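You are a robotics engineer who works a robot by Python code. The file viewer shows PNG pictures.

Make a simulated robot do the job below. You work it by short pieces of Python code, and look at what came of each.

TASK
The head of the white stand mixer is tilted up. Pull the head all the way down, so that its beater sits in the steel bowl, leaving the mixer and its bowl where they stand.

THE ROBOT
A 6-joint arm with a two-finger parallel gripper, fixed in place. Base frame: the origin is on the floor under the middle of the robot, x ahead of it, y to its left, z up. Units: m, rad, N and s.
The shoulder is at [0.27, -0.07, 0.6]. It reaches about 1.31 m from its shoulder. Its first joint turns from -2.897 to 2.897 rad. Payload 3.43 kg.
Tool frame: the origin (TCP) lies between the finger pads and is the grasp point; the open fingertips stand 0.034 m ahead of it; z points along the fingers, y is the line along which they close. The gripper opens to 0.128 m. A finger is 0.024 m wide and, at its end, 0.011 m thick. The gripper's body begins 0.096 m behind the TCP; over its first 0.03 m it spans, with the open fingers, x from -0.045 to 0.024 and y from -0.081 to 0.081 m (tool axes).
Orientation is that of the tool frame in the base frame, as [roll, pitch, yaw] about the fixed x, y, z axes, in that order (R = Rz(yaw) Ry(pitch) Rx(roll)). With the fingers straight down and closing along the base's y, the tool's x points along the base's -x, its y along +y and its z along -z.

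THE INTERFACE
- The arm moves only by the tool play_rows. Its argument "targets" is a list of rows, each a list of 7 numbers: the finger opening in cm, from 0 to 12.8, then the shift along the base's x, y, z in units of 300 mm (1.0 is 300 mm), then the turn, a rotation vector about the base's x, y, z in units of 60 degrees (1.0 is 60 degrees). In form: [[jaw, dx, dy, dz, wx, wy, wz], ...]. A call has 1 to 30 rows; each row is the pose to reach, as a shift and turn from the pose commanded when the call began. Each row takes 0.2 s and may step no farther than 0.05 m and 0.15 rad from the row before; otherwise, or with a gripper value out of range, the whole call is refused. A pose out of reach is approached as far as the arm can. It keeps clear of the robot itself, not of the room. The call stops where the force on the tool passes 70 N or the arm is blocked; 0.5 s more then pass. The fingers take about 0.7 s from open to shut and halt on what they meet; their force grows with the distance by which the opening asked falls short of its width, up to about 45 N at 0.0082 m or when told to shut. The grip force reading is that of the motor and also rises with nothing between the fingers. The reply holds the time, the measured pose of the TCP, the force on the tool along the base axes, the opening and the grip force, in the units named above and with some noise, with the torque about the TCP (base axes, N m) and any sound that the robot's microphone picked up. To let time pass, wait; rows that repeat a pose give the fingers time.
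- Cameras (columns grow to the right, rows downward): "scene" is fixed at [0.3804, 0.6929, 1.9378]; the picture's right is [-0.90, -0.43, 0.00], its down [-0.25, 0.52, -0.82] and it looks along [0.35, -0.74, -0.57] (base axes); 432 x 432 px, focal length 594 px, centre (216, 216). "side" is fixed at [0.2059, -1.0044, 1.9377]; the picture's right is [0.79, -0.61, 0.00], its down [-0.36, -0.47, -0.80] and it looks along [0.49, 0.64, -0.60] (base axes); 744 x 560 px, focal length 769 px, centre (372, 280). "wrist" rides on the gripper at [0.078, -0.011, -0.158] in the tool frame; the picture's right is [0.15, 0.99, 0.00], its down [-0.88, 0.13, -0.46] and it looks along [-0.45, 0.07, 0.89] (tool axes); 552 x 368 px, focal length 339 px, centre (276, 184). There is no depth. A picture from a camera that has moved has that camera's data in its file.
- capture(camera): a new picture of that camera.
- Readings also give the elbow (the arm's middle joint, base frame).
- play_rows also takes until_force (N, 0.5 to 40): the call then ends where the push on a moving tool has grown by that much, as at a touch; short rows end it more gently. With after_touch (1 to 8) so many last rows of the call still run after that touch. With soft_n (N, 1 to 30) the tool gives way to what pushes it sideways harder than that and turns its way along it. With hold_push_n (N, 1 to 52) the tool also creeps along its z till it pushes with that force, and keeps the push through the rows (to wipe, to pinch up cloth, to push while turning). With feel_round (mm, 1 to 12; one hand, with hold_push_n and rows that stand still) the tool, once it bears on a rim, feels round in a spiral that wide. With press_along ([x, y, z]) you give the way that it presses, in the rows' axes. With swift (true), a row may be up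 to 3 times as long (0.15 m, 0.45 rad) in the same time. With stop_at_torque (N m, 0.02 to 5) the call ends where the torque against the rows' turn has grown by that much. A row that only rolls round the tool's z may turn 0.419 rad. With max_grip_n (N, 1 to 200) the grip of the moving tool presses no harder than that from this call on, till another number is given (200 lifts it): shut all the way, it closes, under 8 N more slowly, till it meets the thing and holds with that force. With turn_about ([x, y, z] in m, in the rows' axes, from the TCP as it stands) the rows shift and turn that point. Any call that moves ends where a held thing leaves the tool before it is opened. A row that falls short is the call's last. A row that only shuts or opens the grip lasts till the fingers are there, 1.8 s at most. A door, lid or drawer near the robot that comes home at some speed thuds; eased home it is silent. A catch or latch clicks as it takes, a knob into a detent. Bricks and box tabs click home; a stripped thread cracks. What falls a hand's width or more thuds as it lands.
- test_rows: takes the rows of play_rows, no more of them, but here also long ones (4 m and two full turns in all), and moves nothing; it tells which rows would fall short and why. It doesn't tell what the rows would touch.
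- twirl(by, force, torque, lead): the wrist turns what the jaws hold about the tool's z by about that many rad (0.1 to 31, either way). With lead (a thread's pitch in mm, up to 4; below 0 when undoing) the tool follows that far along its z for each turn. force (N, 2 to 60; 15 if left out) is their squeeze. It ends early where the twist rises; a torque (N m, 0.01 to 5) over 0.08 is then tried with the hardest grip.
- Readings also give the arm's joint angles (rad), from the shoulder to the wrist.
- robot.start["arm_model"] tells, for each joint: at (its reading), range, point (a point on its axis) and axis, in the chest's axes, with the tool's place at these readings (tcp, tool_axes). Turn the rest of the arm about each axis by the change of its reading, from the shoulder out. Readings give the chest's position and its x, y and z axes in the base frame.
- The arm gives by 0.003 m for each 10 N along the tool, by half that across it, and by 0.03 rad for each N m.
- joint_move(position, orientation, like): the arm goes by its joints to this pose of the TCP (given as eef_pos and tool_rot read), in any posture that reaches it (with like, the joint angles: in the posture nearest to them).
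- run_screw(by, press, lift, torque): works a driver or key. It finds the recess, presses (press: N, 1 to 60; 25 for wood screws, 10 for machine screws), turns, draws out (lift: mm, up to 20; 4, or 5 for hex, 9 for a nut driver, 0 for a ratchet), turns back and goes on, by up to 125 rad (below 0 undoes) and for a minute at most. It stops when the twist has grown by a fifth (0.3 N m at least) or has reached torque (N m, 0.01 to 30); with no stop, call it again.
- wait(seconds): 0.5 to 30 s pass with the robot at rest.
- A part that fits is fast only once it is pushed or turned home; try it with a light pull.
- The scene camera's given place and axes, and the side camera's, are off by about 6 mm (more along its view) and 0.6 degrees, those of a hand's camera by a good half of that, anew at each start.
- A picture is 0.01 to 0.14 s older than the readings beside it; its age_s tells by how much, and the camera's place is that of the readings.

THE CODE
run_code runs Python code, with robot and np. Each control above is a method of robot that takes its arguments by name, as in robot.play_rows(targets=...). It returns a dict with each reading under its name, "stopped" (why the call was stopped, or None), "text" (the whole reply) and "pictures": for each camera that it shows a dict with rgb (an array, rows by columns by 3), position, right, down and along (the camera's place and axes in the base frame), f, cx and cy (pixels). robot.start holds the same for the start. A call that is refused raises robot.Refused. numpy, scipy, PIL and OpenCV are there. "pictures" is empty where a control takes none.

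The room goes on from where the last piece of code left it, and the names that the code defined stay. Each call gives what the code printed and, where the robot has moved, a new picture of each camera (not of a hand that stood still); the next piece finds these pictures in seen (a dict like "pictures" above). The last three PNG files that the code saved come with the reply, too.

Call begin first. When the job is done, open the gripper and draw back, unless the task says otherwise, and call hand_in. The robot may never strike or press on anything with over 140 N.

Request:
begin()

```text
The code runs in /workdir/runs/start0.
clock: 0.0
eef_pos: [0.5848, -0.3095, 0.9267]
tool_rot: [3.14, -0.003, -3.141]
force: [-0.9, -0.4, 1.5]
ft_torque: [0.03, 0.0, 0.03]
opening: 0.1279
grasp_force: 0.0
joint angles: [0.651, -0.246, 0.0, 1.881, 0.0, 1.506, -0.651]
elbow: [0.1931, -0.0106, 1.1682]
chest position: [0.2696, 0.0007, 0.599]
chest axes: [[1.0, 0.0, -0.0012], [0.0, 1.0, 0.001], [0.0012, -0.001, 1.0]]
at 0 s; pictures: scene, wrist, side
```

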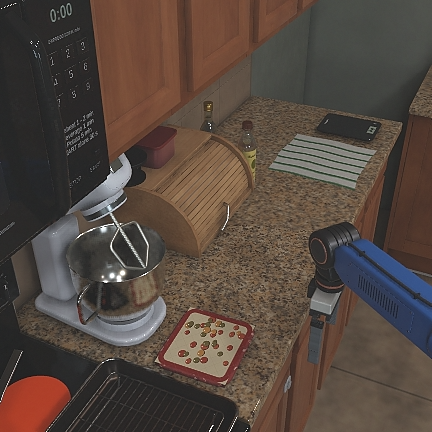

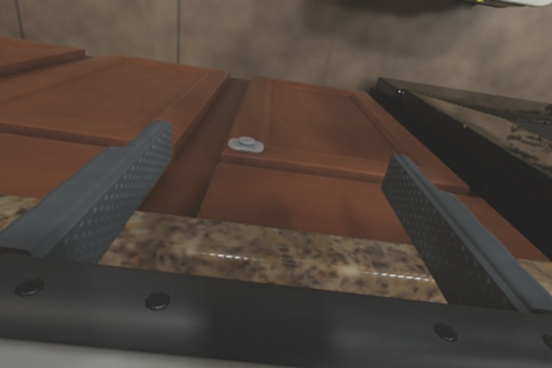

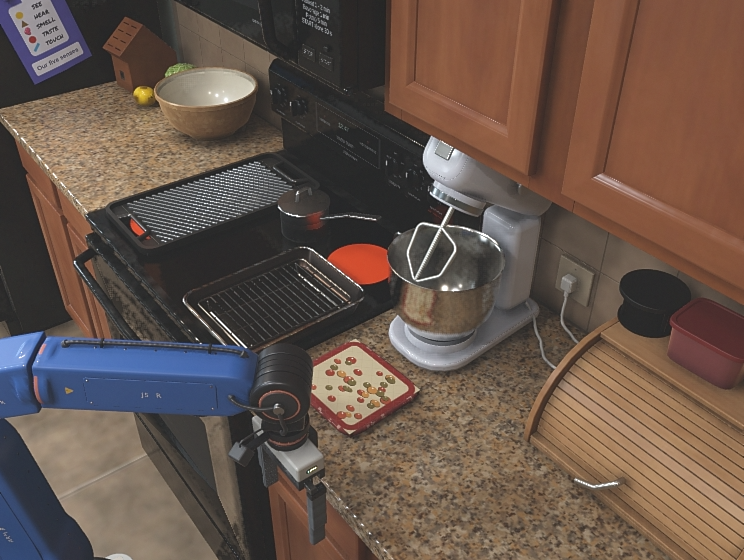

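```python
from PIL import Image
import json
print(robot.start.keys())
print(robot.start['arm_model'])
P=robot.start['pictures']
for k,v in P.items():
    print(k,{a:b for a,b in v.items() if a!='rgb'})
def crop(pic,box,s,name):
    im=Image.fromarray(pic['rgb']).crop(box)
    im=im.resize((im.width*s,im.height*s),Image.LANCZOS); im.save(name)
crop(P['scene'],(0,120,220,370),4,'a.png')
crop(P['side'],(360,100,600,390),4,'b.png')
```

```text
dict_keys(['stopped', 'text', 'clock', 'eef_pos', 'tool_rot', 'force', 'ft_torque', 'opening', 'grasp_force', 'joint angles', 'elbow', 'chest position', 'chest axes', 'pictures', 'arm_model'])
{'at': [0.65048, -0.24592, 0.0, 1.88094, 0.0, 1.50622, -0.65048], 'range': [[-2.86234, 2.86234], [-1.46608, 2.05949], [0.0, 0.0], [0.03491, 2.56563], [-2.86234, 2.86234], [-2.00713, 2.00713], [-3.00197, 3.00197]], 'point': [[-0.0005, -0.0696, -0.1634], [-0.0007, -0.0694, 0.0016], [-0.0342, -0.0439, 0.1681], [-0.0777, -0.0109, 0.5676], [0.0485, -0.1069, 0.6026], [0.3118, -0.3073, 0.5818], [0.3119, -0.3074, 0.5118]], 'axis': [[0.0012, -0.001, -1.0], [0.6056, 0.7958, 0.0], [0.0, 0.0, 0.0], [0.6056, 0.7958, 0.0], [0.7942, -0.6044, -0.0627], [0.6056, 0.7958, 0.0], [0.0014, -0.0011, -1.0]], 'slides': [False, False, False, False, False, False, False], 'tcp': [0.3122, -0.3075, 0.3308], 'tool_axes': [[-1.0, 0.0001, -0.0014], [0.0001, 1.0, -0.0011], [0.0014, -0.0011, -1.0]]}
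scene {'position': array([0.3804, 0.6929, 1.9378]), 'right': array([-0.9027, -0.4303,  0.    ]), 'down': array([-0.2459,  0.5159, -0.8206]), 'along': array([ 0.3531, -0.7407, -0.5715]), 'f': 593.5, 'cx': 216.0, 'cy': 216.0, 'age_s': 0.045}
wrist {'position': array([ 0.5071, -0.3221,  1.0827]), 'right': array([-1.462e-01,  9.892e-01,  4.000e-04]), 'down': array([0.8805, 0.1299, 0.456 ]), 'along': array([ 0.451,  0.067, -0.89 ]), 'f': 338.7, 'cx': 276.0, 'cy': 184.0, 'age_s': 0.03}
side {'position': array([ 0.2059, -1.0044,  1.9377]), 'right': array([ 0.7935, -0.6085,  0.    ]), 'down': array([-0.3633, -0.4738, -0.8022]), 'along': array([ 0.4882,  0.6366, -0.597 ]), 'f': 769.3, 'cx': 372.0, 'cy': 280.0, 'age_s': 0.026}
at 0 s; pictures: a.png, b.png
```

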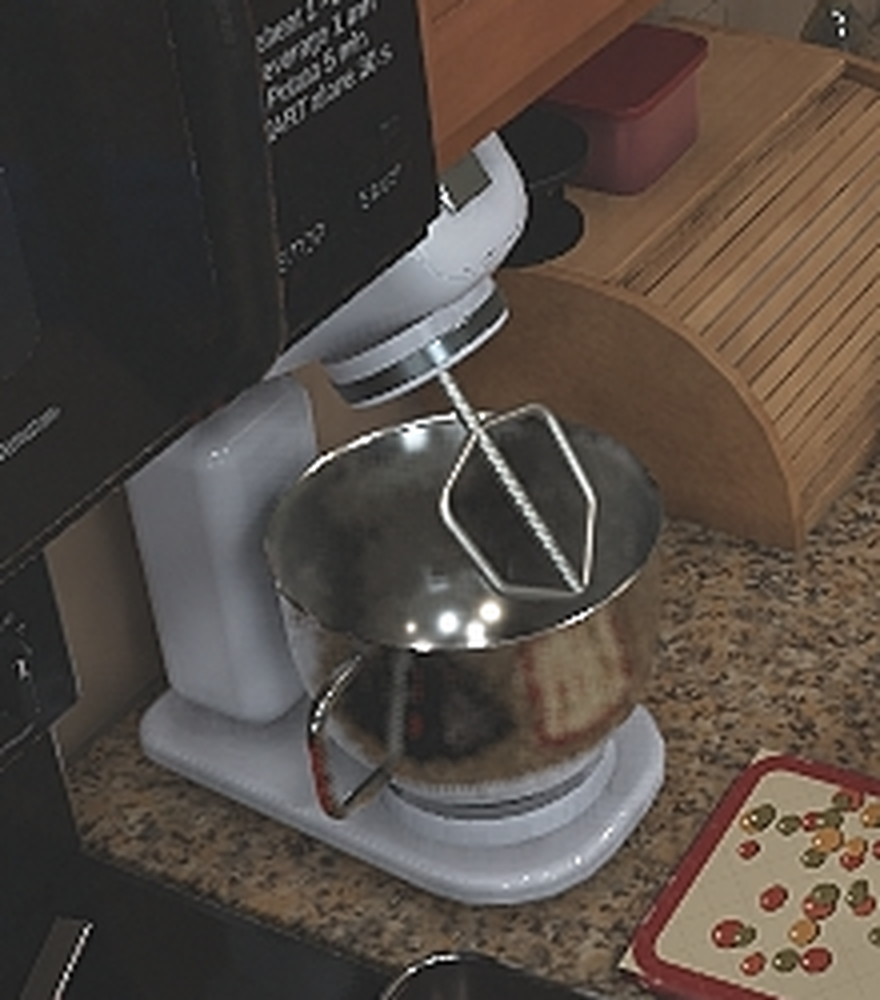

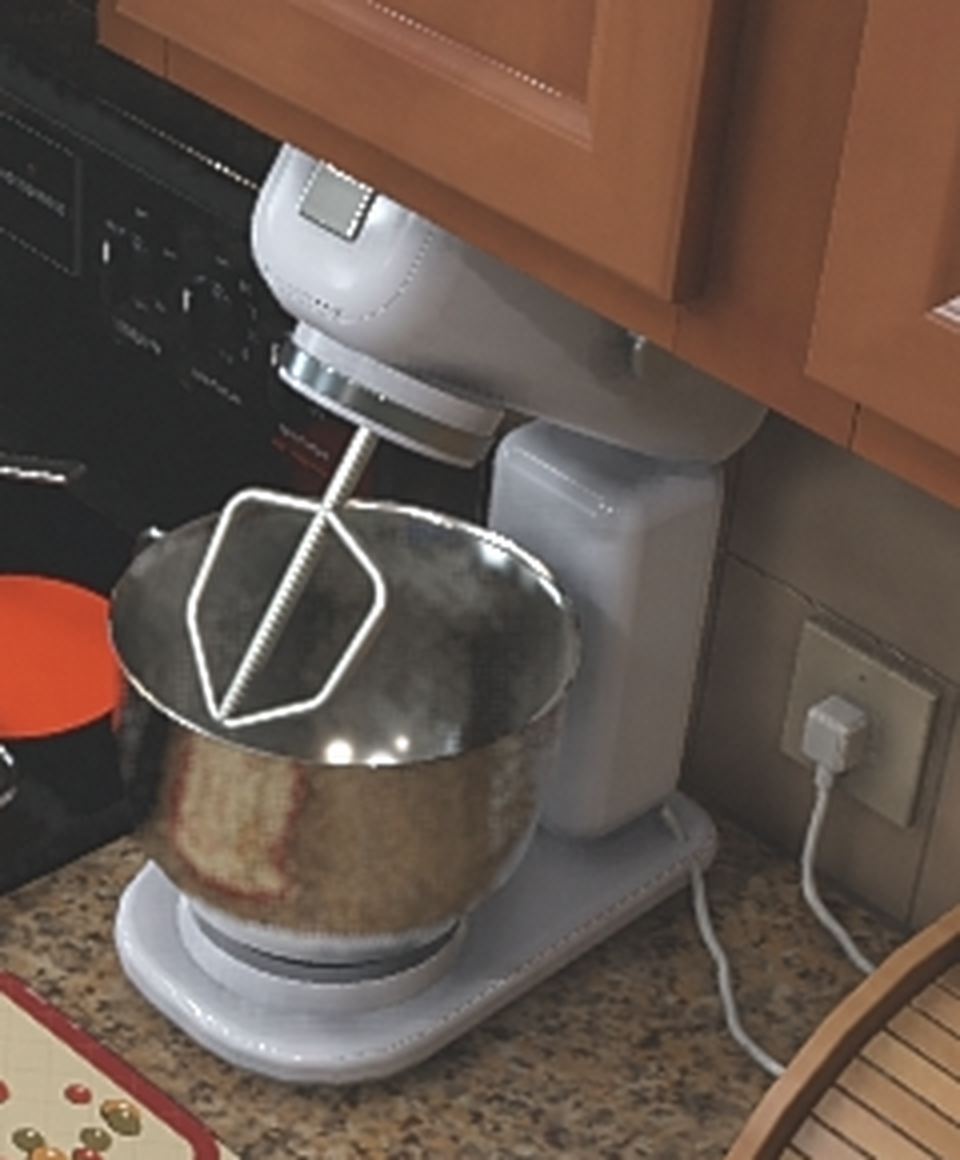

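```python
def ray(p,u,v):
    d=p['along']+p['right']*(u-p['cx'])/p['f']+p['down']*(v-p['cy'])/p['f']
    return np.array(p['position']),d/np.linalg.norm(d)
def tri(*rs):
    A=np.zeros((3,3));b=np.zeros(3)
    for o,d in rs:
        M=np.eye(3)-np.outer(d,d);A+=M;b+=M@o
    x=np.linalg.solve(A,b)
    return x,[float(np.linalg.norm(np.cross(x-o,d))) for o,d in rs]
def proj(p,x):
    d=np.array(x)-p['position'];z=d@p['along']
    return np.array([p['cx']+p['f']*(d@p['right'])/z,p['cy']+p['f']*(d@p['down'])/z])
def onplane(r,ax,val):
    o,d=r;return o+d*(val-o[ax])/d[ax]
np.set_printoptions(precision=4,suppress=True)
sc=lambda u,v:ray(P['scene'],u/4,120+v/4)
sd=lambda u,v:ray(P['side'],360+u/4,100+v/4)
for n,a,b in [('tip',(582,590),(224,720)),('junc',(478,430),(327,510)),('shafttop',(442,372),(368,430)),('cap',(465,180),(336,200)),('bowlc',(465,530),(345,632)),('coltop frontL',(215,460),(508,448)),('coltop frontR',(298,385),(610,510))]:
    print(n,tri(sc(*a),sd(*b)))
# mat corners
print(tri(ray(P['scene'],191,308),ray(P['side'],420,392)))
print(tri(ray(P['scene'],156,362),ray(P['side'],356,340)))
print(tri(ray(P['scene'],254,326),ray(P['side'],351,436)))
for uv in [(385,110),(744,305)]:
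    for z in (1.35,1.38,1.4,1.42,1.45): print(uv,z,onplane(ray(P['side'],*uv),2,z))
for uv in [(110,165),(250,55)]:
    for z in (1.35,1.38,1.4,1.42,1.45): print(uv,z,onplane(ray(P['scene'],*uv),2,z))
```

```text
tip (array([ 0.9583, -0.1546,  1.094 ]), [0.0012754088857258, 0.0012754088857259791])
junc (array([ 1.0156, -0.1539,  1.1857]), [0.0009973598433608072, 0.000997359843360733])
shafttop (array([ 1.0361, -0.1544,  1.2189]), [0.0025023866364336936, 0.0025023866364343272])
cap (array([ 1.0075, -0.1555,  1.3428]), [0.001653294330412659, 0.0016532943304126673])
bowlc (array([ 1.0323, -0.1538,  1.1114]), [0.001027377637513162, 0.0010273776375136292])
coltop frontL (array([ 1.1709, -0.1162,  1.1415]), [0.0012987501770389577, 0.0012987501770391652])
coltop frontR (array([ 1.1667, -0.19  ,  1.1461]), [0.00024928690068785415, 0.0002492869006880501])
(array([ 0.8979, -0.2471,  0.9166]), [0.001343752180436309, 0.001343752180436363])
(array([ 0.8883, -0.0594,  0.9189]), [0.0019931060971926998, 0.0019931060971925428])
(array([ 0.7331, -0.2561,  0.9172]), [0.00047443703840387396, 0.00047443703840375335])
(385, 110) 1.35 [1.0207 0.0192 1.35  ]
(385, 110) 1.38 [ 0.9791 -0.0331  1.38  ]
(385, 110) 1.4 [ 0.9513 -0.0679  1.4   ]
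(385, 110) 1.42 [ 0.9236 -0.1028  1.42  ]
(385, 110) 1.45 [ 0.882 -0.155  1.45 ]
(744, 305) 1.35 [ 1.0172 -0.696   1.35  ]
(744, 305) 1.38 [ 0.9758 -0.7117  1.38  ]
(744, 305) 1.4 [ 0.9482 -0.7222  1.4   ]
(744, 305) 1.42 [ 0.9205 -0.7327  1.42  ]
(744, 305) 1.45 [ 0.8791 -0.7485  1.45  ]
(110, 165) 1.35 [ 1.0086 -0.138   1.35  ]
(110, 165) 1.38 [ 0.9766 -0.0956  1.38  ]
(110, 165) 1.4 [ 0.9552 -0.0673  1.4   ]
(110, 165) 1.42 [ 0.9338 -0.039   1.42  ]
(110, 165) 1.45 [0.9018 0.0034 1.45  ]
(250, 55) 1.35 [ 1.0005 -0.8323  1.35  ]
(250, 55) 1.38 [ 0.9689 -0.7545  1.38  ]
(250, 55) 1.4 [ 0.9478 -0.7026  1.4   ]
(250, 55) 1.42 [ 0.9267 -0.6507  1.42  ]
(250, 55) 1.45 [ 0.895  -0.5728  1.45  ]
at 0 s; pictures: none, as the robot has not moved
```

```python
from scipy.spatial.transform import Rotation as Rot
cur={'p':np.array(robot.start['eef_pos']),'R':Rot.from_euler('xyz',robot.start['tool_rot']),'j':12.8}
R0=Rot.from_matrix(np.array([[-1,0,0],[0,1,0],[0,0,-1.]]))
def Rp(deg): # pitch up from straight down; 90 = level, along +x
    return Rot.from_euler('y',-deg,degrees=True)*R0
def mkrows(p,R,j=None,step=0.03,ast=0.1,n=None):
    j=cur['j'] if j is None else j
    dp=np.array(p)-cur['p'];rv=(R*cur['R'].inv()).as_rotvec()
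    if n is None: n=int(max(1,np.ceil(np.linalg.norm(dp)/step),np.ceil(np.linalg.norm(rv)/ast)))
    return [[j,*(dp*(i/n)/0.3),*(rv*(i/n)/(np.pi/3))] for i in range(1,n+1)]
def show(r):
    print({k:r.get(k) for k in ['stopped','clock','eef_pos','tool_rot','force','ft_torque','opening','grasp_force','joint angles','elbow']})
def go(p,R,j=None,step=0.03,ast=0.1,n=None,**kw):
    rows=mkrows(p,R,j,step,ast,n)
    r=robot.play_rows(targets=[[float(x) for x in q] for q in rows],**kw)
    if j is not None: cur['j']=j
    if r['stopped'] is None and not kw.get('soft_n') and not kw.get('hold_push_n'):
        cur['p']=np.array(p,float);cur['R']=R
    else:
        cur['p']=np.array(r['eef_pos']);cur['R']=Rot.from_euler('xyz',r['tool_rot'])
    print(r['text'])
    return r
r=go([0.585,-0.3095,1.12],R0)
print(robot.test_rows(targets=mkrows([0.72,-0.155,1.33],Rp(90)))['text'])
```

```text
clock: 2.0
eef_pos: [0.5829, -0.3074, 1.1191]
tool_rot: [3.14, -0.003, -3.141]
force: [0.6, 0.1, -0.1]
ft_torque: [-0.04, -0.03, -0.02]
opening: 0.1279
grasp_force: 0.2
joint angles: [0.649, -0.173, 0.0, 1.412, 0.0, 1.902, -0.649]
elbow: [0.2263, -0.0388, 1.1703]
joints allow a turn about the tool's z of: [3.665, -2.269]
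chest position: [0.2696, 0.0007, 0.599]
chest axes: [[1.0, 0.0, -0.0012], [0.0, 1.0, 0.001], [0.0012, -0.001, 1.0]]
every row is in reach
at 2 s; pictures: scene, wrist, side
```

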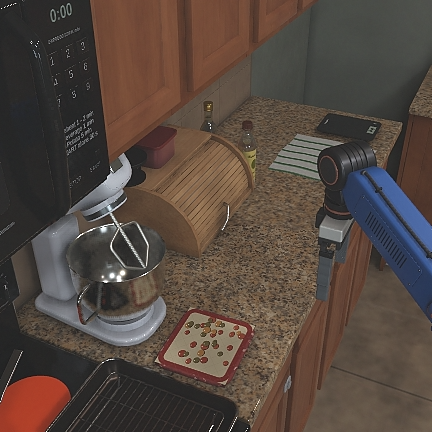

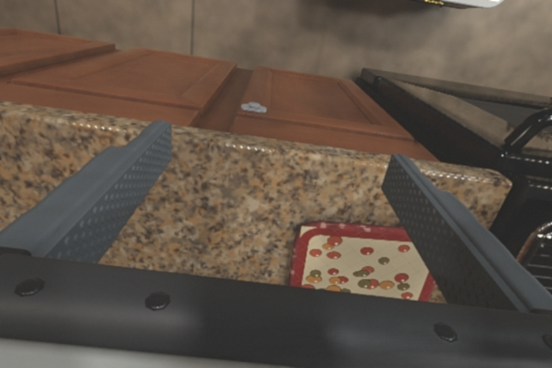

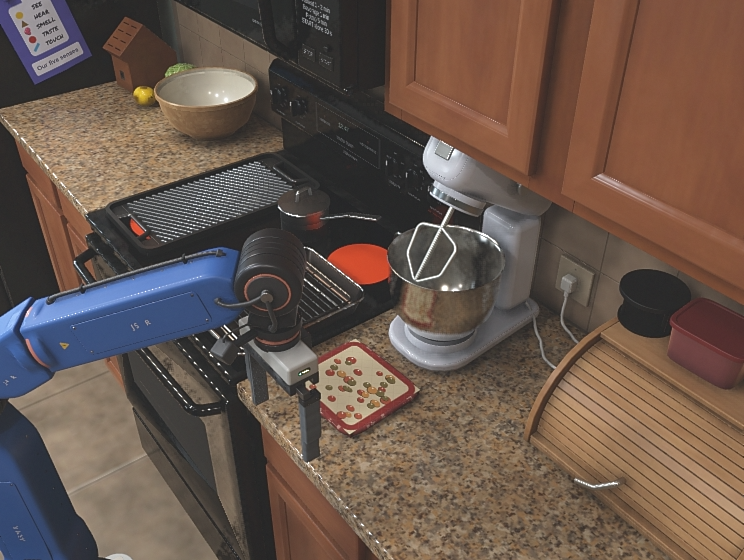

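```python
cur['p']=np.array(r['eef_pos']);cur['R']=Rot.from_euler('xyz',r['tool_rot'])
r=go([0.74,-0.155,1.33],Rp(80),ast=0.08)
```

```text
clock: 6.9
eef_pos: [0.7418, -0.1554, 1.3315]
tool_rot: [-3.14, 1.396, 3.138]
force: [0.2, 0.6, -0.3]
ft_torque: [0.04, 0.04, -0.01]
opening: 0.1279
grasp_force: 0.0
joint angles: [0.356, -0.419, 0.0, 1.58, 0.572, 0.675, -0.531]
elbow: [0.0909, -0.0026, 1.1389]
joints allow a turn about the tool's z of: [3.491, -2.443]
chest position: [0.2695, 0.0009, 0.599]
chest axes: [[1.0, 0.0, -0.001], [0.0, 1.0, 0.0006], [0.001, -0.0006, 1.0]]
at 7 s; pictures: scene, wrist, side
```

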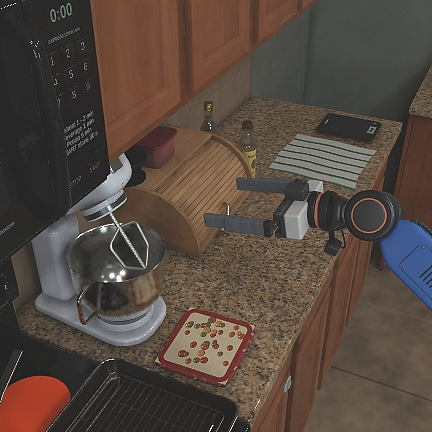

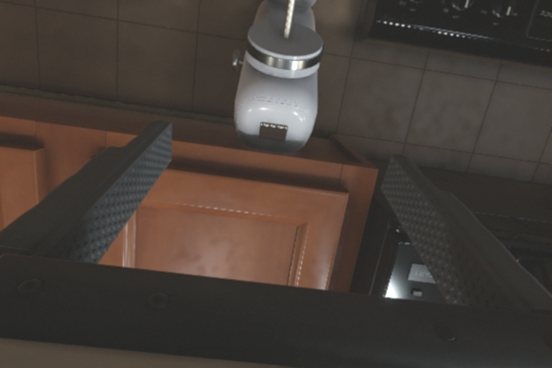

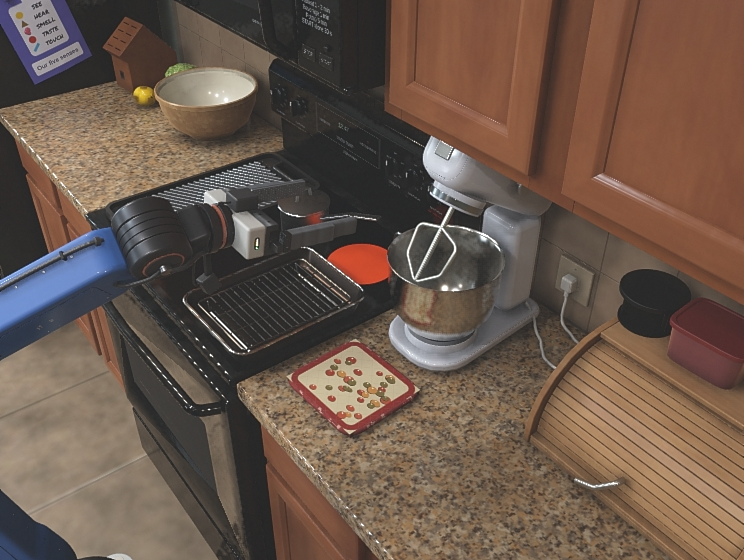

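```python
W1=seen['wrist'];S1=dict(seen)
print({a:b for a,b in W1.items() if a!='rgb'})
def crop(pic,box,s,name,g=1.0):
    a=(255*(pic['rgb']/255.)**g).astype(np.uint8)
    im=Image.fromarray(a).crop(box)
    im=im.resize((im.width*s,im.height*s),Image.LANCZOS); im.save(name)
crop(W1,(180,0,400,220),5,'a.png',0.7)
print(proj(W1,[1.0075,-0.1555,1.3428]),proj(W1,[1.0361,-0.1544,1.2189]))
```

```text
{'position': array([ 0.5709, -0.1667,  1.2822]), 'right': array([-0.0206,  0.9892, -0.1449]), 'down': array([-0.2964,  0.1324,  0.9459]), 'along': array([0.9548, 0.0624, 0.2905]), 'f': 338.7, 'cx': 276.0, 'cy': 184.0, 'age_s': 0.047}
[270.7885 129.0477] [285.3349  28.2628]
at 7 s; pictures: a.png
```

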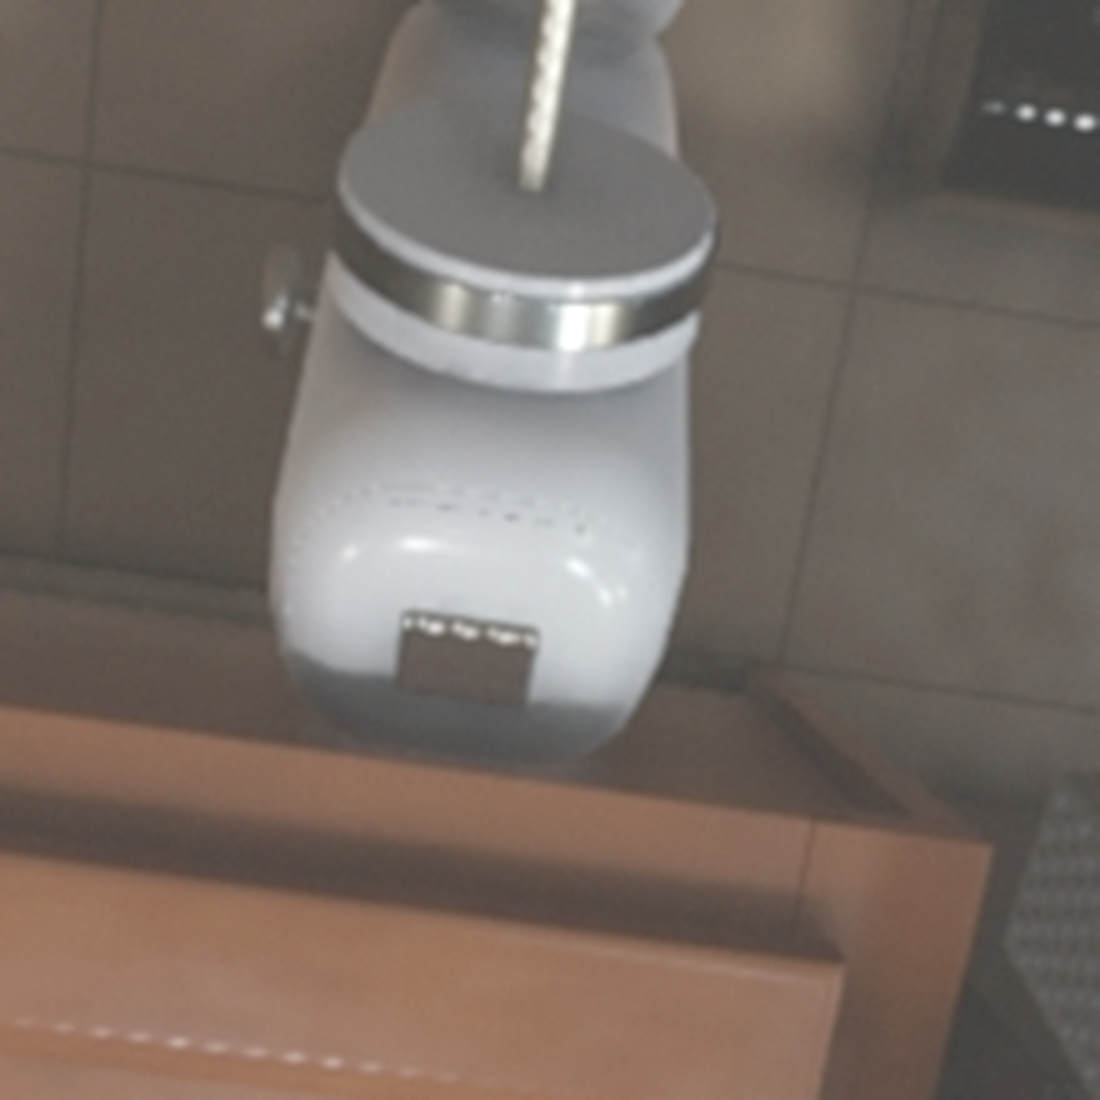

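```python
w1=lambda u,v:ray(W1,180+u/5,v/5)
print('cab corner',tri(w1(992,848),ray(P['side'],385,110)))
print('door corner',tri(w1(842,965),ray(P['side'],389,103)))
print('cap',tri(w1(467,662),sd(336,200),sc(465,180)))
print('lever',tri(w1(280,300),sd(650,358)))
Rv=Rot.from_euler('z',35,degrees=True)*Rp(62)
print(robot.test_rows(targets=mkrows([0.83,-0.40,1.26],Rv))['text'])
r=go([0.83,-0.40,1.26],Rv,ast=0.06,step=0.02)
W2=r['pictures'].get('wrist')
```

```text
cab corner (array([ 0.9929, -0.0126,  1.371 ]), [0.0026542649550500876, 0.00265426495505018])
door corner (array([ 0.9723, -0.05  ,  1.402 ]), [0.0018866605570009903, 0.0018866605570010179])
cap (array([ 1.0066, -0.1536,  1.3444]), [0.002858153871682883, 0.002802582737598818, 0.0022420264903099387])
lever (array([ 1.1377, -0.2238,  1.2585]), [0.003915561346627891, 0.003915561346628203])
every row is in reach
clock: 10.2
eef_pos: [0.83, -0.4007, 1.2609]
tool_rot: [-3.137, 1.087, -2.527]
force: [0.2, -0.2, -0.3]
ft_torque: [-0.03, -0.01, -0.03]
opening: 0.1279
grasp_force: 0.1
joint angles: [0.88, 0.199, 0.0, 0.979, 1.093, 1.679, -1.189]
elbow: [0.3714, -0.1938, 1.1524]
joints allow a turn about the tool's z of: [4.189, -1.745]
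chest position: [0.2698, 0.0003, 0.5989]
chest axes: [[1.0, 0.0002, -0.0015], [-0.0002, 1.0, 0.0019], [0.0015, -0.0019, 1.0]]
at 10 s; pictures: scene, wrist, side
```

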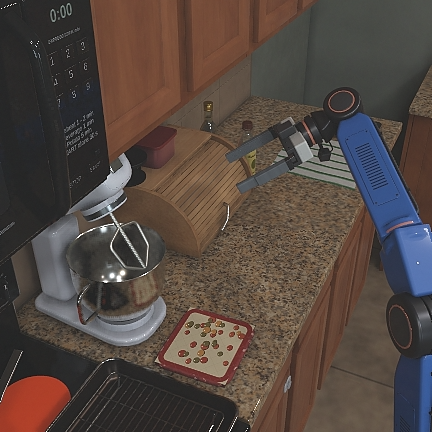

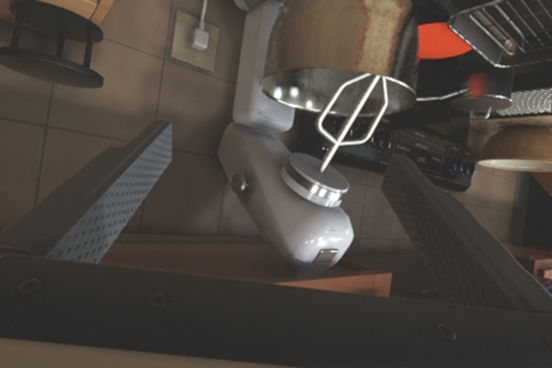

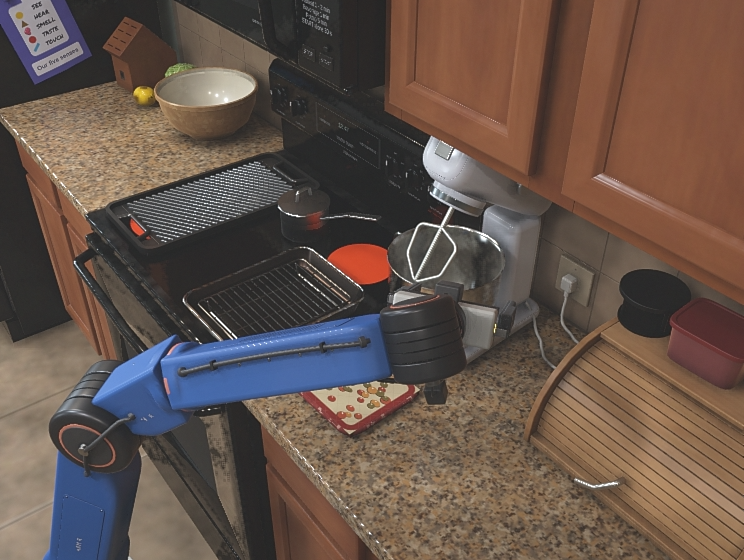

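```python
import cv2
W2=seen['wrist']
def rect(pic,name,y=-0.154,x0=0.88,x1=1.32,z0=1.02,z1=1.44,s=2200,g=0.7):
    xs=np.arange(x0,x1,1/s);zs=np.arange(z1,z0,-1/s)
    X,Z=np.meshgrid(xs,zs);D=np.stack([X,np.full_like(X,y),Z],-1)-pic['position']
    zz=D@pic['along'];u=pic['cx']+pic['f']*(D@pic['right'])/zz;v=pic['cy']+pic['f']*(D@pic['down'])/zz
    a=(255*(pic['rgb']/255.)**g).astype(np.uint8)
    im=cv2.remap(a,(u-0.5).astype(np.float32),(v-0.5).astype(np.float32),cv2.INTER_CUBIC)
    for x in np.arange(0.9,x1,0.05):
        c=int((x-x0)*s);cv2.line(im,(c,0),(c,im.shape[0]),(0,255,0),1);cv2.putText(im,'%.2f'%x,(c+2,14),0,0.5,(255,255,0))
    for z in np.arange(1.05,z1,0.05):
        c=int((z1-z)*s);cv2.line(im,(0,c),(im.shape[1],c),(0,255,0),1);cv2.putText(im,'%.2f'%z,(2,c-2),0,0.5,(255,255,0))
    Image.fromarray(im).save(name)
rect(W2,'a.png')
a=(255*(W2['rgb']/255.)**0.7).astype(np.uint8)
Image.fromarray(a).crop((190,40,430,300)).resize((960,1040),Image.LANCZOS).rotate(180).save('b.png')
```

```text
at 10 s; pictures: a.png, b.png
```

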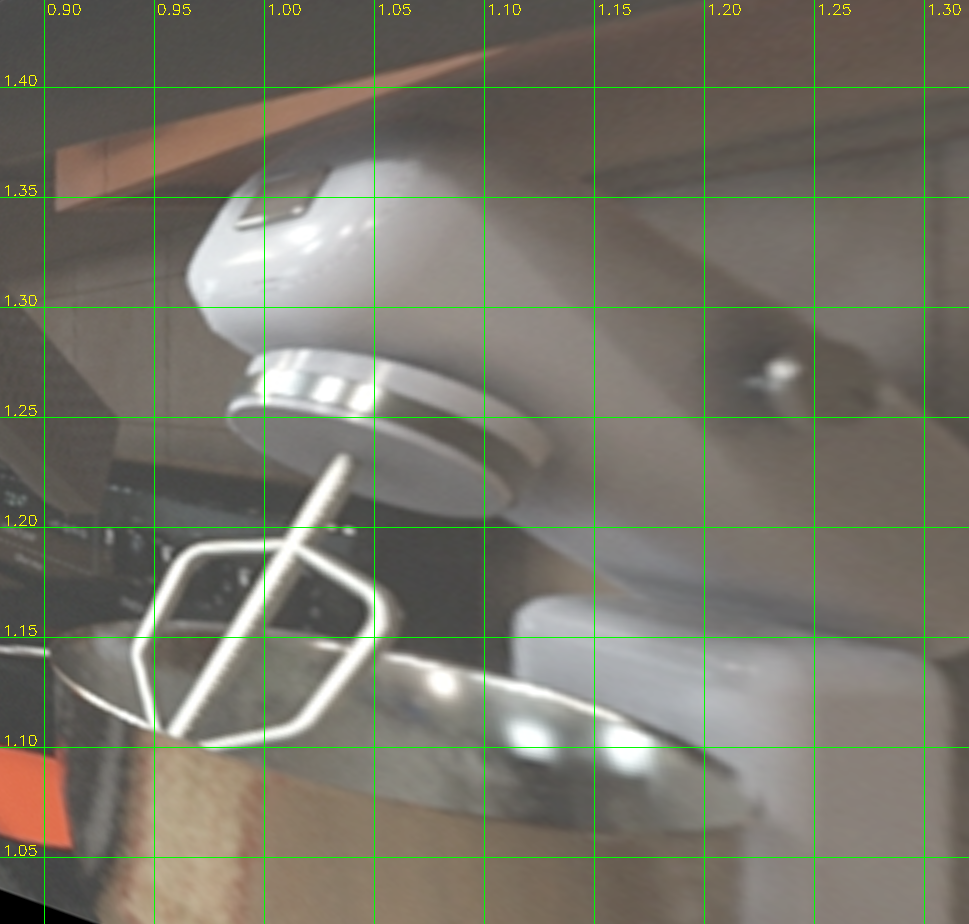

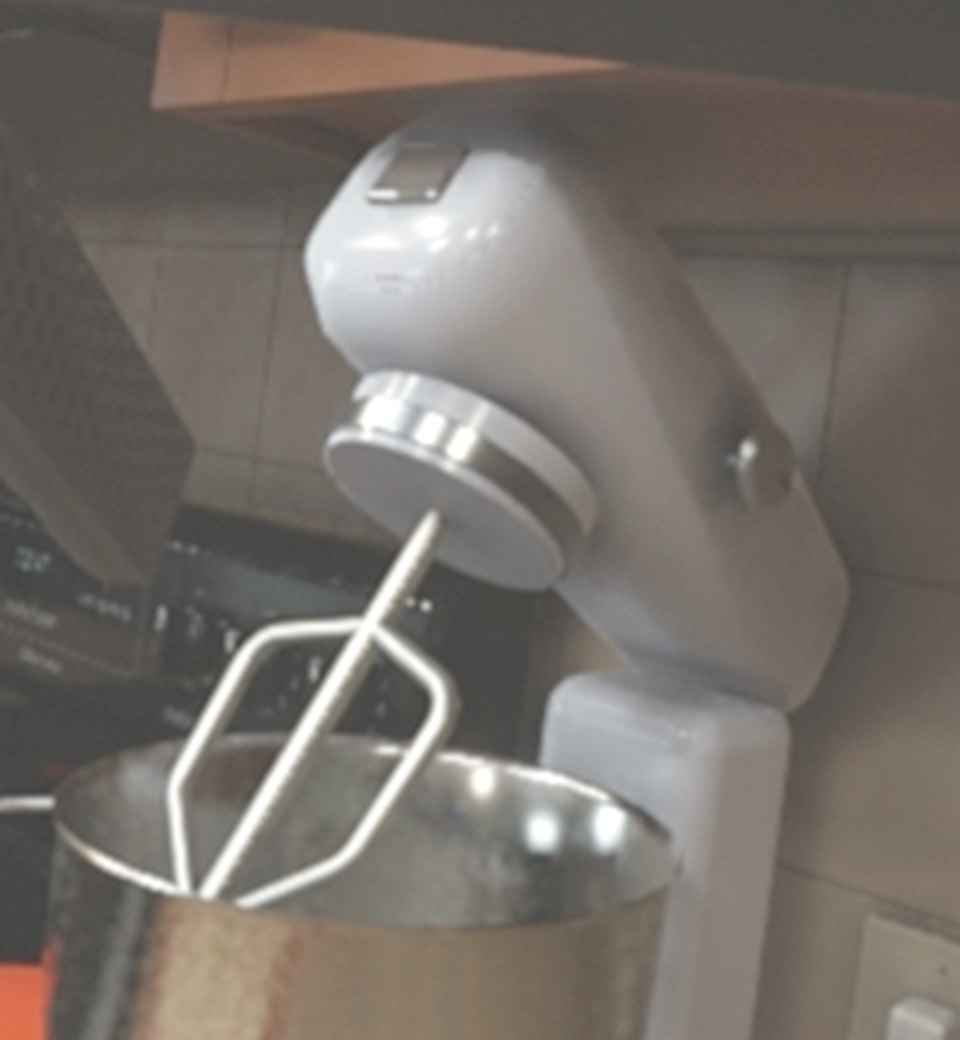

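```python
print('col back', onplane(sd(722,480),1,-0.195), onplane(sd(610,510),1,-0.19))
r=go([0.80,-0.154,1.345],Rp(80),ast=0.06,step=0.02)
r=go([0.91,-0.154,1.338],Rp(80),step=0.015)
```

```text
col back [ 1.2401 -0.195   1.137 ] [ 1.1665 -0.19    1.146 ]
clock: 13.5
eef_pos: [0.8016, -0.1533, 1.347]
tool_rot: [3.132, 1.403, 3.13]
force: [-0.2, -0.2, 0.7]
ft_torque: [0.02, 0.01, -0.01]
opening: 0.1279
grasp_force: 0.1
joint angles: [0.284, -0.318, 0.0, 1.484, 0.482, 0.635, -0.445]
elbow: [0.1399, -0.0321, 1.1609]
joints allow a turn about the tool's z of: [3.316, -2.443]
chest position: [0.2696, 0.0008, 0.599]
chest axes: [[1.0, -0.0001, -0.0012], [0.0001, 1.0, 0.0007], [0.0012, -0.0007, 1.0]]
clock: 15.5
eef_pos: [0.9117, -0.1551, 1.34]
tool_rot: [3.13, 1.404, 3.128]
force: [-0.5, -0.8, -0.1]
ft_torque: [0.04, -0.02, 0.01]
opening: 0.1279
grasp_force: 0.0
joint angles: [0.211, -0.148, 0.0, 1.363, 0.396, 0.562, -0.375]
elbow: [0.2292, -0.0612, 1.1704]
joints allow a turn about the tool's z of: [3.316, -2.618]
chest position: [0.2697, 0.0008, 0.5989]
chest axes: [[1.0, 0.0, -0.0013], [0.0, 1.0, 0.0008], [0.0013, -0.0008, 1.0]]
at 15 s; pictures: scene, wrist, side
```

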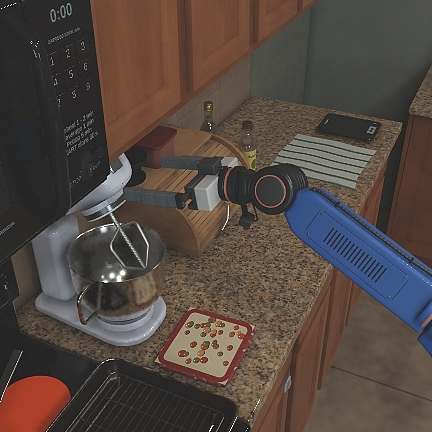

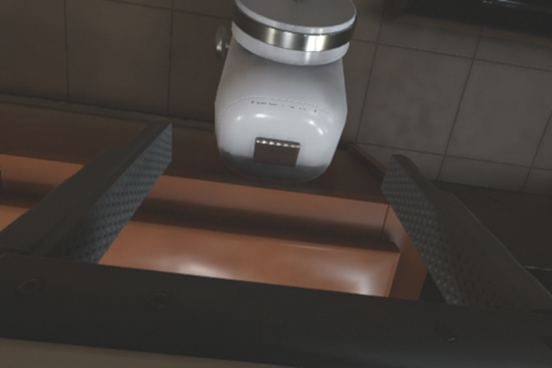

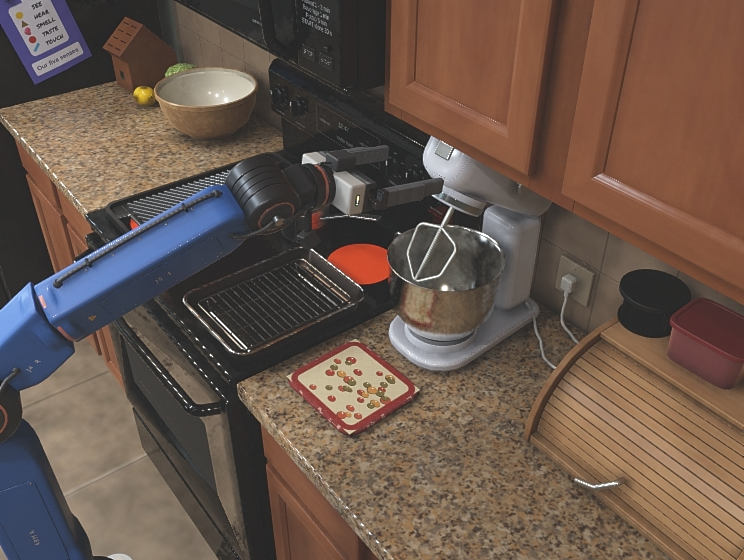

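```python
W3=seen['wrist']
crop(W3,(150,0,430,220),4,'a.png',0.7)
for uv in [(214.5,122),(347.5,110),(277,152)]:
    for x in (1.007,1.04,1.06): print(uv,onplane(ray(W3,*uv),0,x))
T=Rot.from_euler('xyz',r['tool_rot']);p=np.array(r['eef_pos'])
for s in(-1,1):
    for xx in (-0.012,0.012): print(s,xx,proj(W3,p+T.apply([xx,s*0.064,0.034])))
```

```text
(214.5, 122) [ 1.007  -0.203   1.3288]
(214.5, 122) [ 1.04   -0.2075  1.3335]
(214.5, 122) [ 1.06   -0.2102  1.3364]
(347.5, 110) [ 1.007  -0.1026  1.3055]
(347.5, 110) [ 1.04   -0.0946  1.3073]
(347.5, 110) [ 1.06   -0.0897  1.3085]
(277, 152) [ 1.007  -0.1518  1.3455]
(277, 152) [ 1.04   -0.1499  1.3524]
(277, 152) [ 1.06   -0.1488  1.3566]
-1 -0.012 [171.1279 158.6405]
-1 0.012 [171.4061 121.0047]
1 -0.012 [372.7861 185.3949]
1 0.012 [383.5587 150.7267]
at 15 s; pictures: a.png
```

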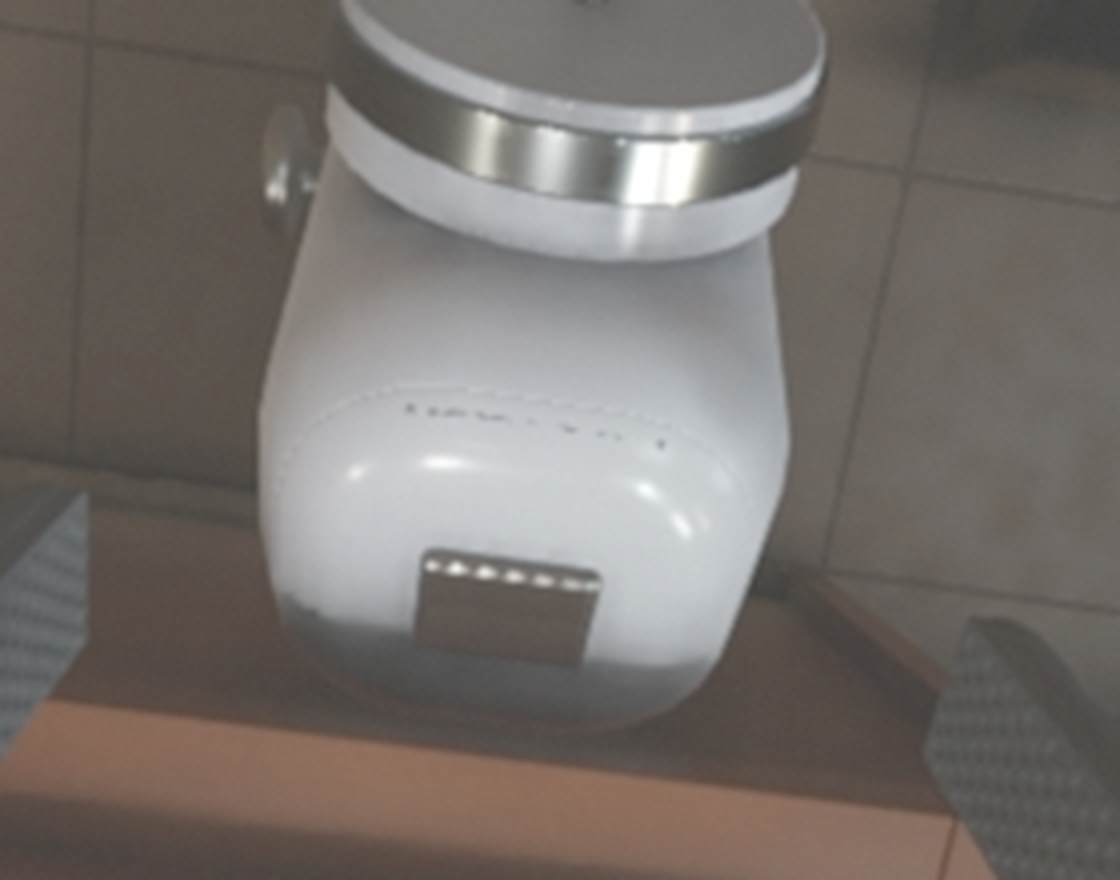

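```python
r=go([0.95,-0.1535,1.326],Rp(80),step=0.015)
r=go([1.00,-0.1535,1.319],Rp(80),step=0.01,until_force=5)
```

```text
clock: 17.3
eef_pos: [0.95, -0.1554, 1.3278]
tool_rot: [3.13, 1.403, 3.128]
force: [0.2, 0.3, 0.2]
ft_torque: [-0.01, 0.0, 0.03]
opening: 0.1279
grasp_force: 0.1
joint angles: [0.192, -0.093, 0.0, 1.339, 0.382, 0.527, -0.365]
elbow: [0.2612, -0.0683, 1.1733]
joints allow a turn about the tool's z of: [3.316, -2.618]
chest position: [0.2698, 0.0008, 0.5989]
chest axes: [[1.0, 0.0, -0.0014], [0.0, 1.0, 0.0009], [0.0014, -0.0009, 1.0]]
clock: 19.8
eef_pos: [1.0009, -0.1558, 1.3214]
tool_rot: [3.13, 1.403, 3.126]
force: [0.3, 0.0, 0.8]
ft_torque: [0.0, -0.01, 0.03]
opening: 0.1279
grasp_force: 0.0
joint angles: [0.173, -0.01, 0.0, 1.267, 0.353, 0.51, -0.339]
elbow: [0.3083, -0.0804, 1.1739]
joints allow a turn about the tool's z of: [3.316, -2.618]
chest position: [0.2698, 0.0008, 0.5989]
chest axes: [[1.0, 0.0, -0.0015], [0.0, 1.0, 0.0009], [0.0015, -0.0009, 1.0]]
at 20 s; pictures: scene, wrist, side
```

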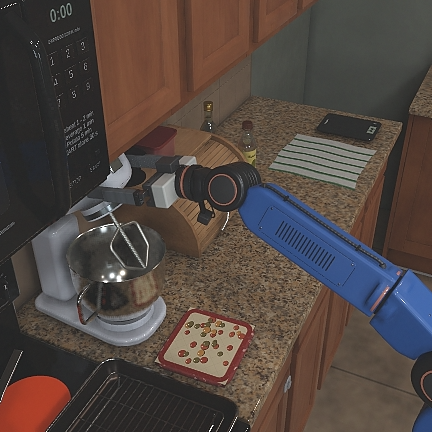

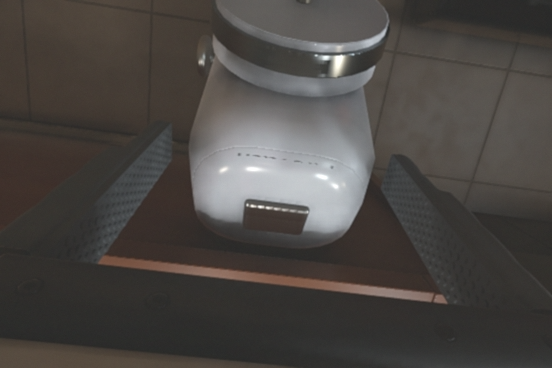

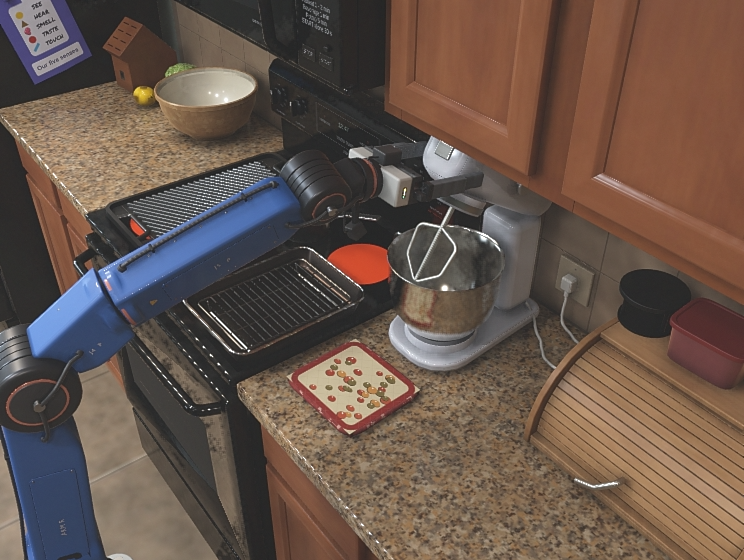

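```python
r=go([1.047,-0.152,1.311],Rp(80),step=0.01,until_force=5)
crop(robot.capture(camera='side')['pictures']['side'],(340,100,580,330),4,'a.png')
```

```text
clock: 22.2
eef_pos: [1.0472, -0.1539, 1.3141]
tool_rot: [3.129, 1.404, 3.129]
force: [0.3, 0.7, 0.1]
ft_torque: [0.0, 0.01, 0.04]
opening: 0.1279
grasp_force: 0.1
joint angles: [0.155, 0.066, 0.0, 1.197, 0.325, 0.496, -0.312]
elbow: [0.3525, -0.0823, 1.1697]
joints allow a turn about the tool's z of: [3.316, -2.618]
chest position: [0.2698, 0.0008, 0.5989]
chest axes: [[1.0, 0.0, -0.0016], [0.0, 1.0, 0.0009], [0.0016, -0.0009, 1.0]]
at 22 s; pictures: scene, wrist, side, a.png
```

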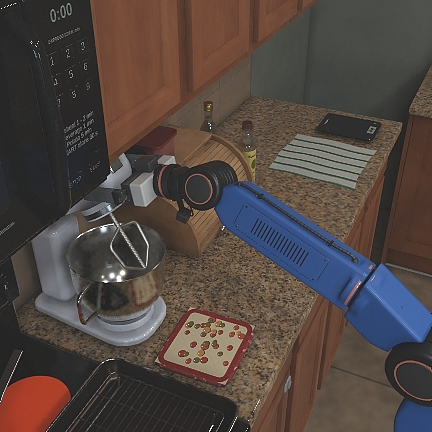

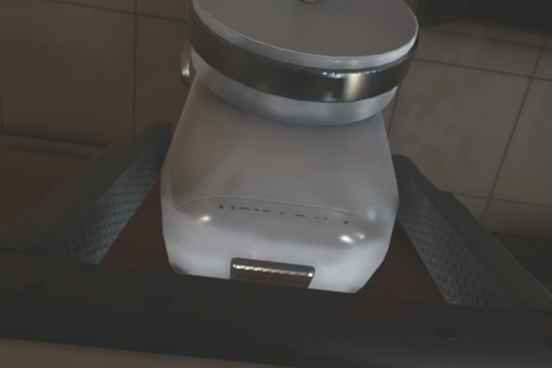

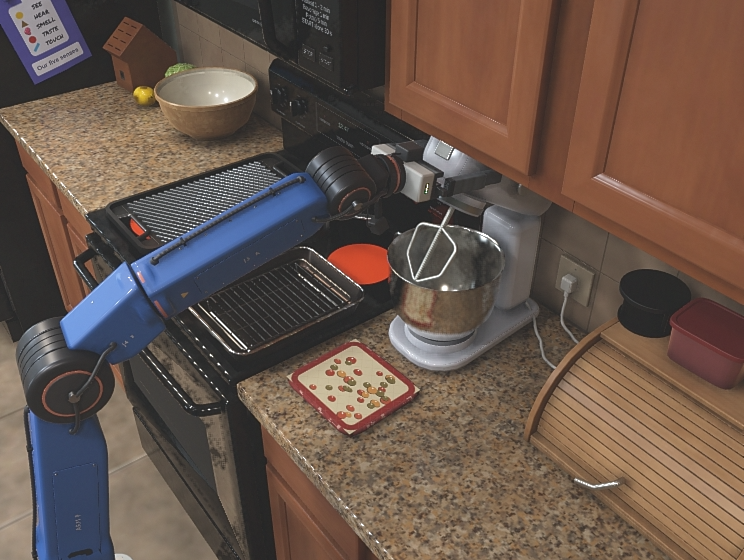

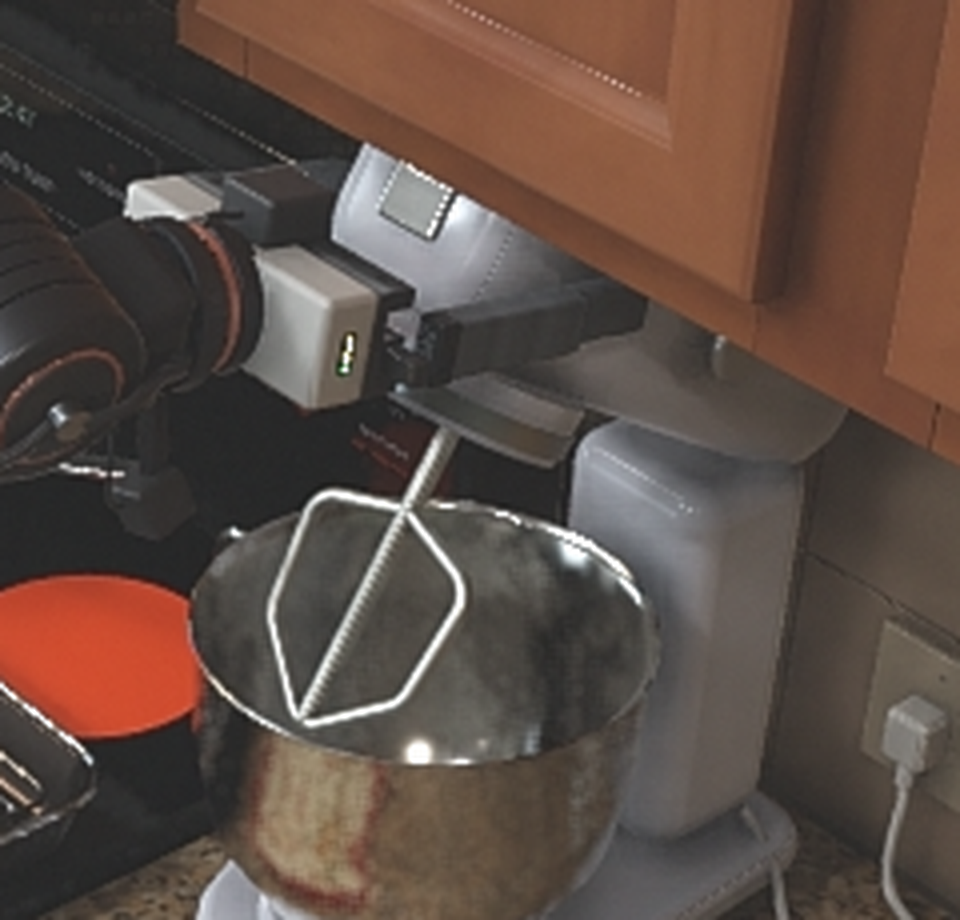

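```python
r=go(cur['p'],cur['R'],j=9.5,n=8,max_grip_n=30)
```

```text
clock: 25.0
eef_pos: [1.0471, -0.1535, 1.3139]
tool_rot: [-3.127, 1.399, -3.115]
force: [-0.1, -4.3, 0.1]
mean force: [-0.22, -2.15, 0.67]
ft_torque: [-0.06, 0.08, -0.28]
opening: 0.1049
grasp_force: 25.3
joint angles: [0.161, 0.07, 0.0, 1.192, 0.354, 0.508, -0.346]
elbow: [0.351, -0.0833, 1.1683]
joints allow a turn about the tool's z of: [3.316, -2.618]
chest position: [0.2698, 0.0007, 0.5989]
chest axes: [[1.0, 0.0, -0.0016], [0.0, 1.0, 0.0011], [0.0016, -0.0011, 1.0]]
at 25 s; pictures: scene, wrist, side
```

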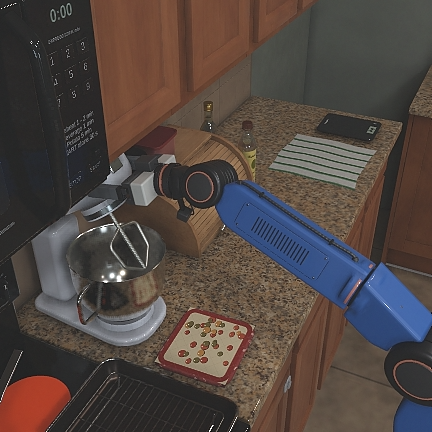

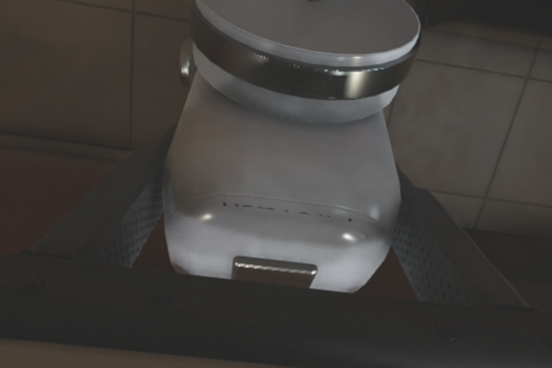

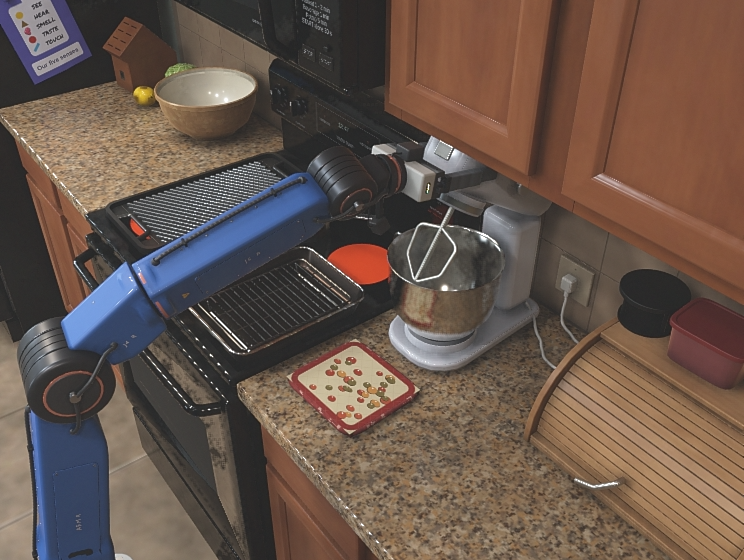

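```python
H=np.array([1.203,0,1.160])
def arc(deg,turn=0.0,n=6,dy=0,dr=0,**kw):
    v=cur['p']-H;v[1]=0
    rows=[]
    for i in range(1,n+1):
        f=i/n
        w=Rot.from_euler('y',-deg*f,degrees=True).apply(v)*(1+dr*f/np.linalg.norm(v))
        d=w-v;d[1]=dy*f
        rows.append([cur['j'],*[float(x) for x in d/0.3],0.,-turn*f/60,0.])
    r=robot.play_rows(targets=rows,**kw)
    if r['stopped'] is None:
        cur['p']=cur['p']+d;cur['R']=Rot.from_euler('y',-turn,degrees=True)*cur['R']
    else:
        cur['p']=np.array(r['eef_pos']);cur['R']=Rot.from_euler('xyz',r['tool_rot'])
    print(r['text'])
    q=robot.wait(seconds=0.5);F=np.array(q.get('mean force',q['force']))
    v=np.array(q['eef_pos'])-H;v[1]=0;e=v/np.linalg.norm(v);t=np.array([-e[2],0,e[0]])
    print('F',F,'radial',F@e,'resist',-F@t,'tq',q['ft_torque'],'ang',np.degrees(np.arctan2(v[2],-v[0])),'R',np.linalg.norm(v))
    return r
r=arc(4,turn=3,dy=-0.0007,until_force=20)
```

```text
clock: 26.7
eef_pos: [1.0373, -0.1557, 1.3039]
tool_rot: [-3.139, 1.457, -3.126]
force: [-0.3, -4.2, 1.5]
ft_torque: [-0.17, 0.02, 1.16]
opening: 0.1053
grasp_force: 26.0
joint angles: [0.164, 0.03, 0.0, 1.292, 0.454, 0.401, -0.443]
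elbow: [0.3318, -0.079, 1.1695]
joints allow a turn about the tool's z of: [3.316, -2.618]
chest position: [0.2698, 0.0006, 0.5989]
chest axes: [[1.0, 0.0, -0.0015], [0.0, 1.0, 0.0012], [0.0015, -0.0012, 1.0]]
F [-0.45 -5.12  0.88] radial 0.9166285074788139 resist 0.3697190545227039 tq [0.01, 0.08, -0.44] ang 40.949928953082384 R 0.21925567267461984
at 27 s; pictures: scene, wrist, side
```

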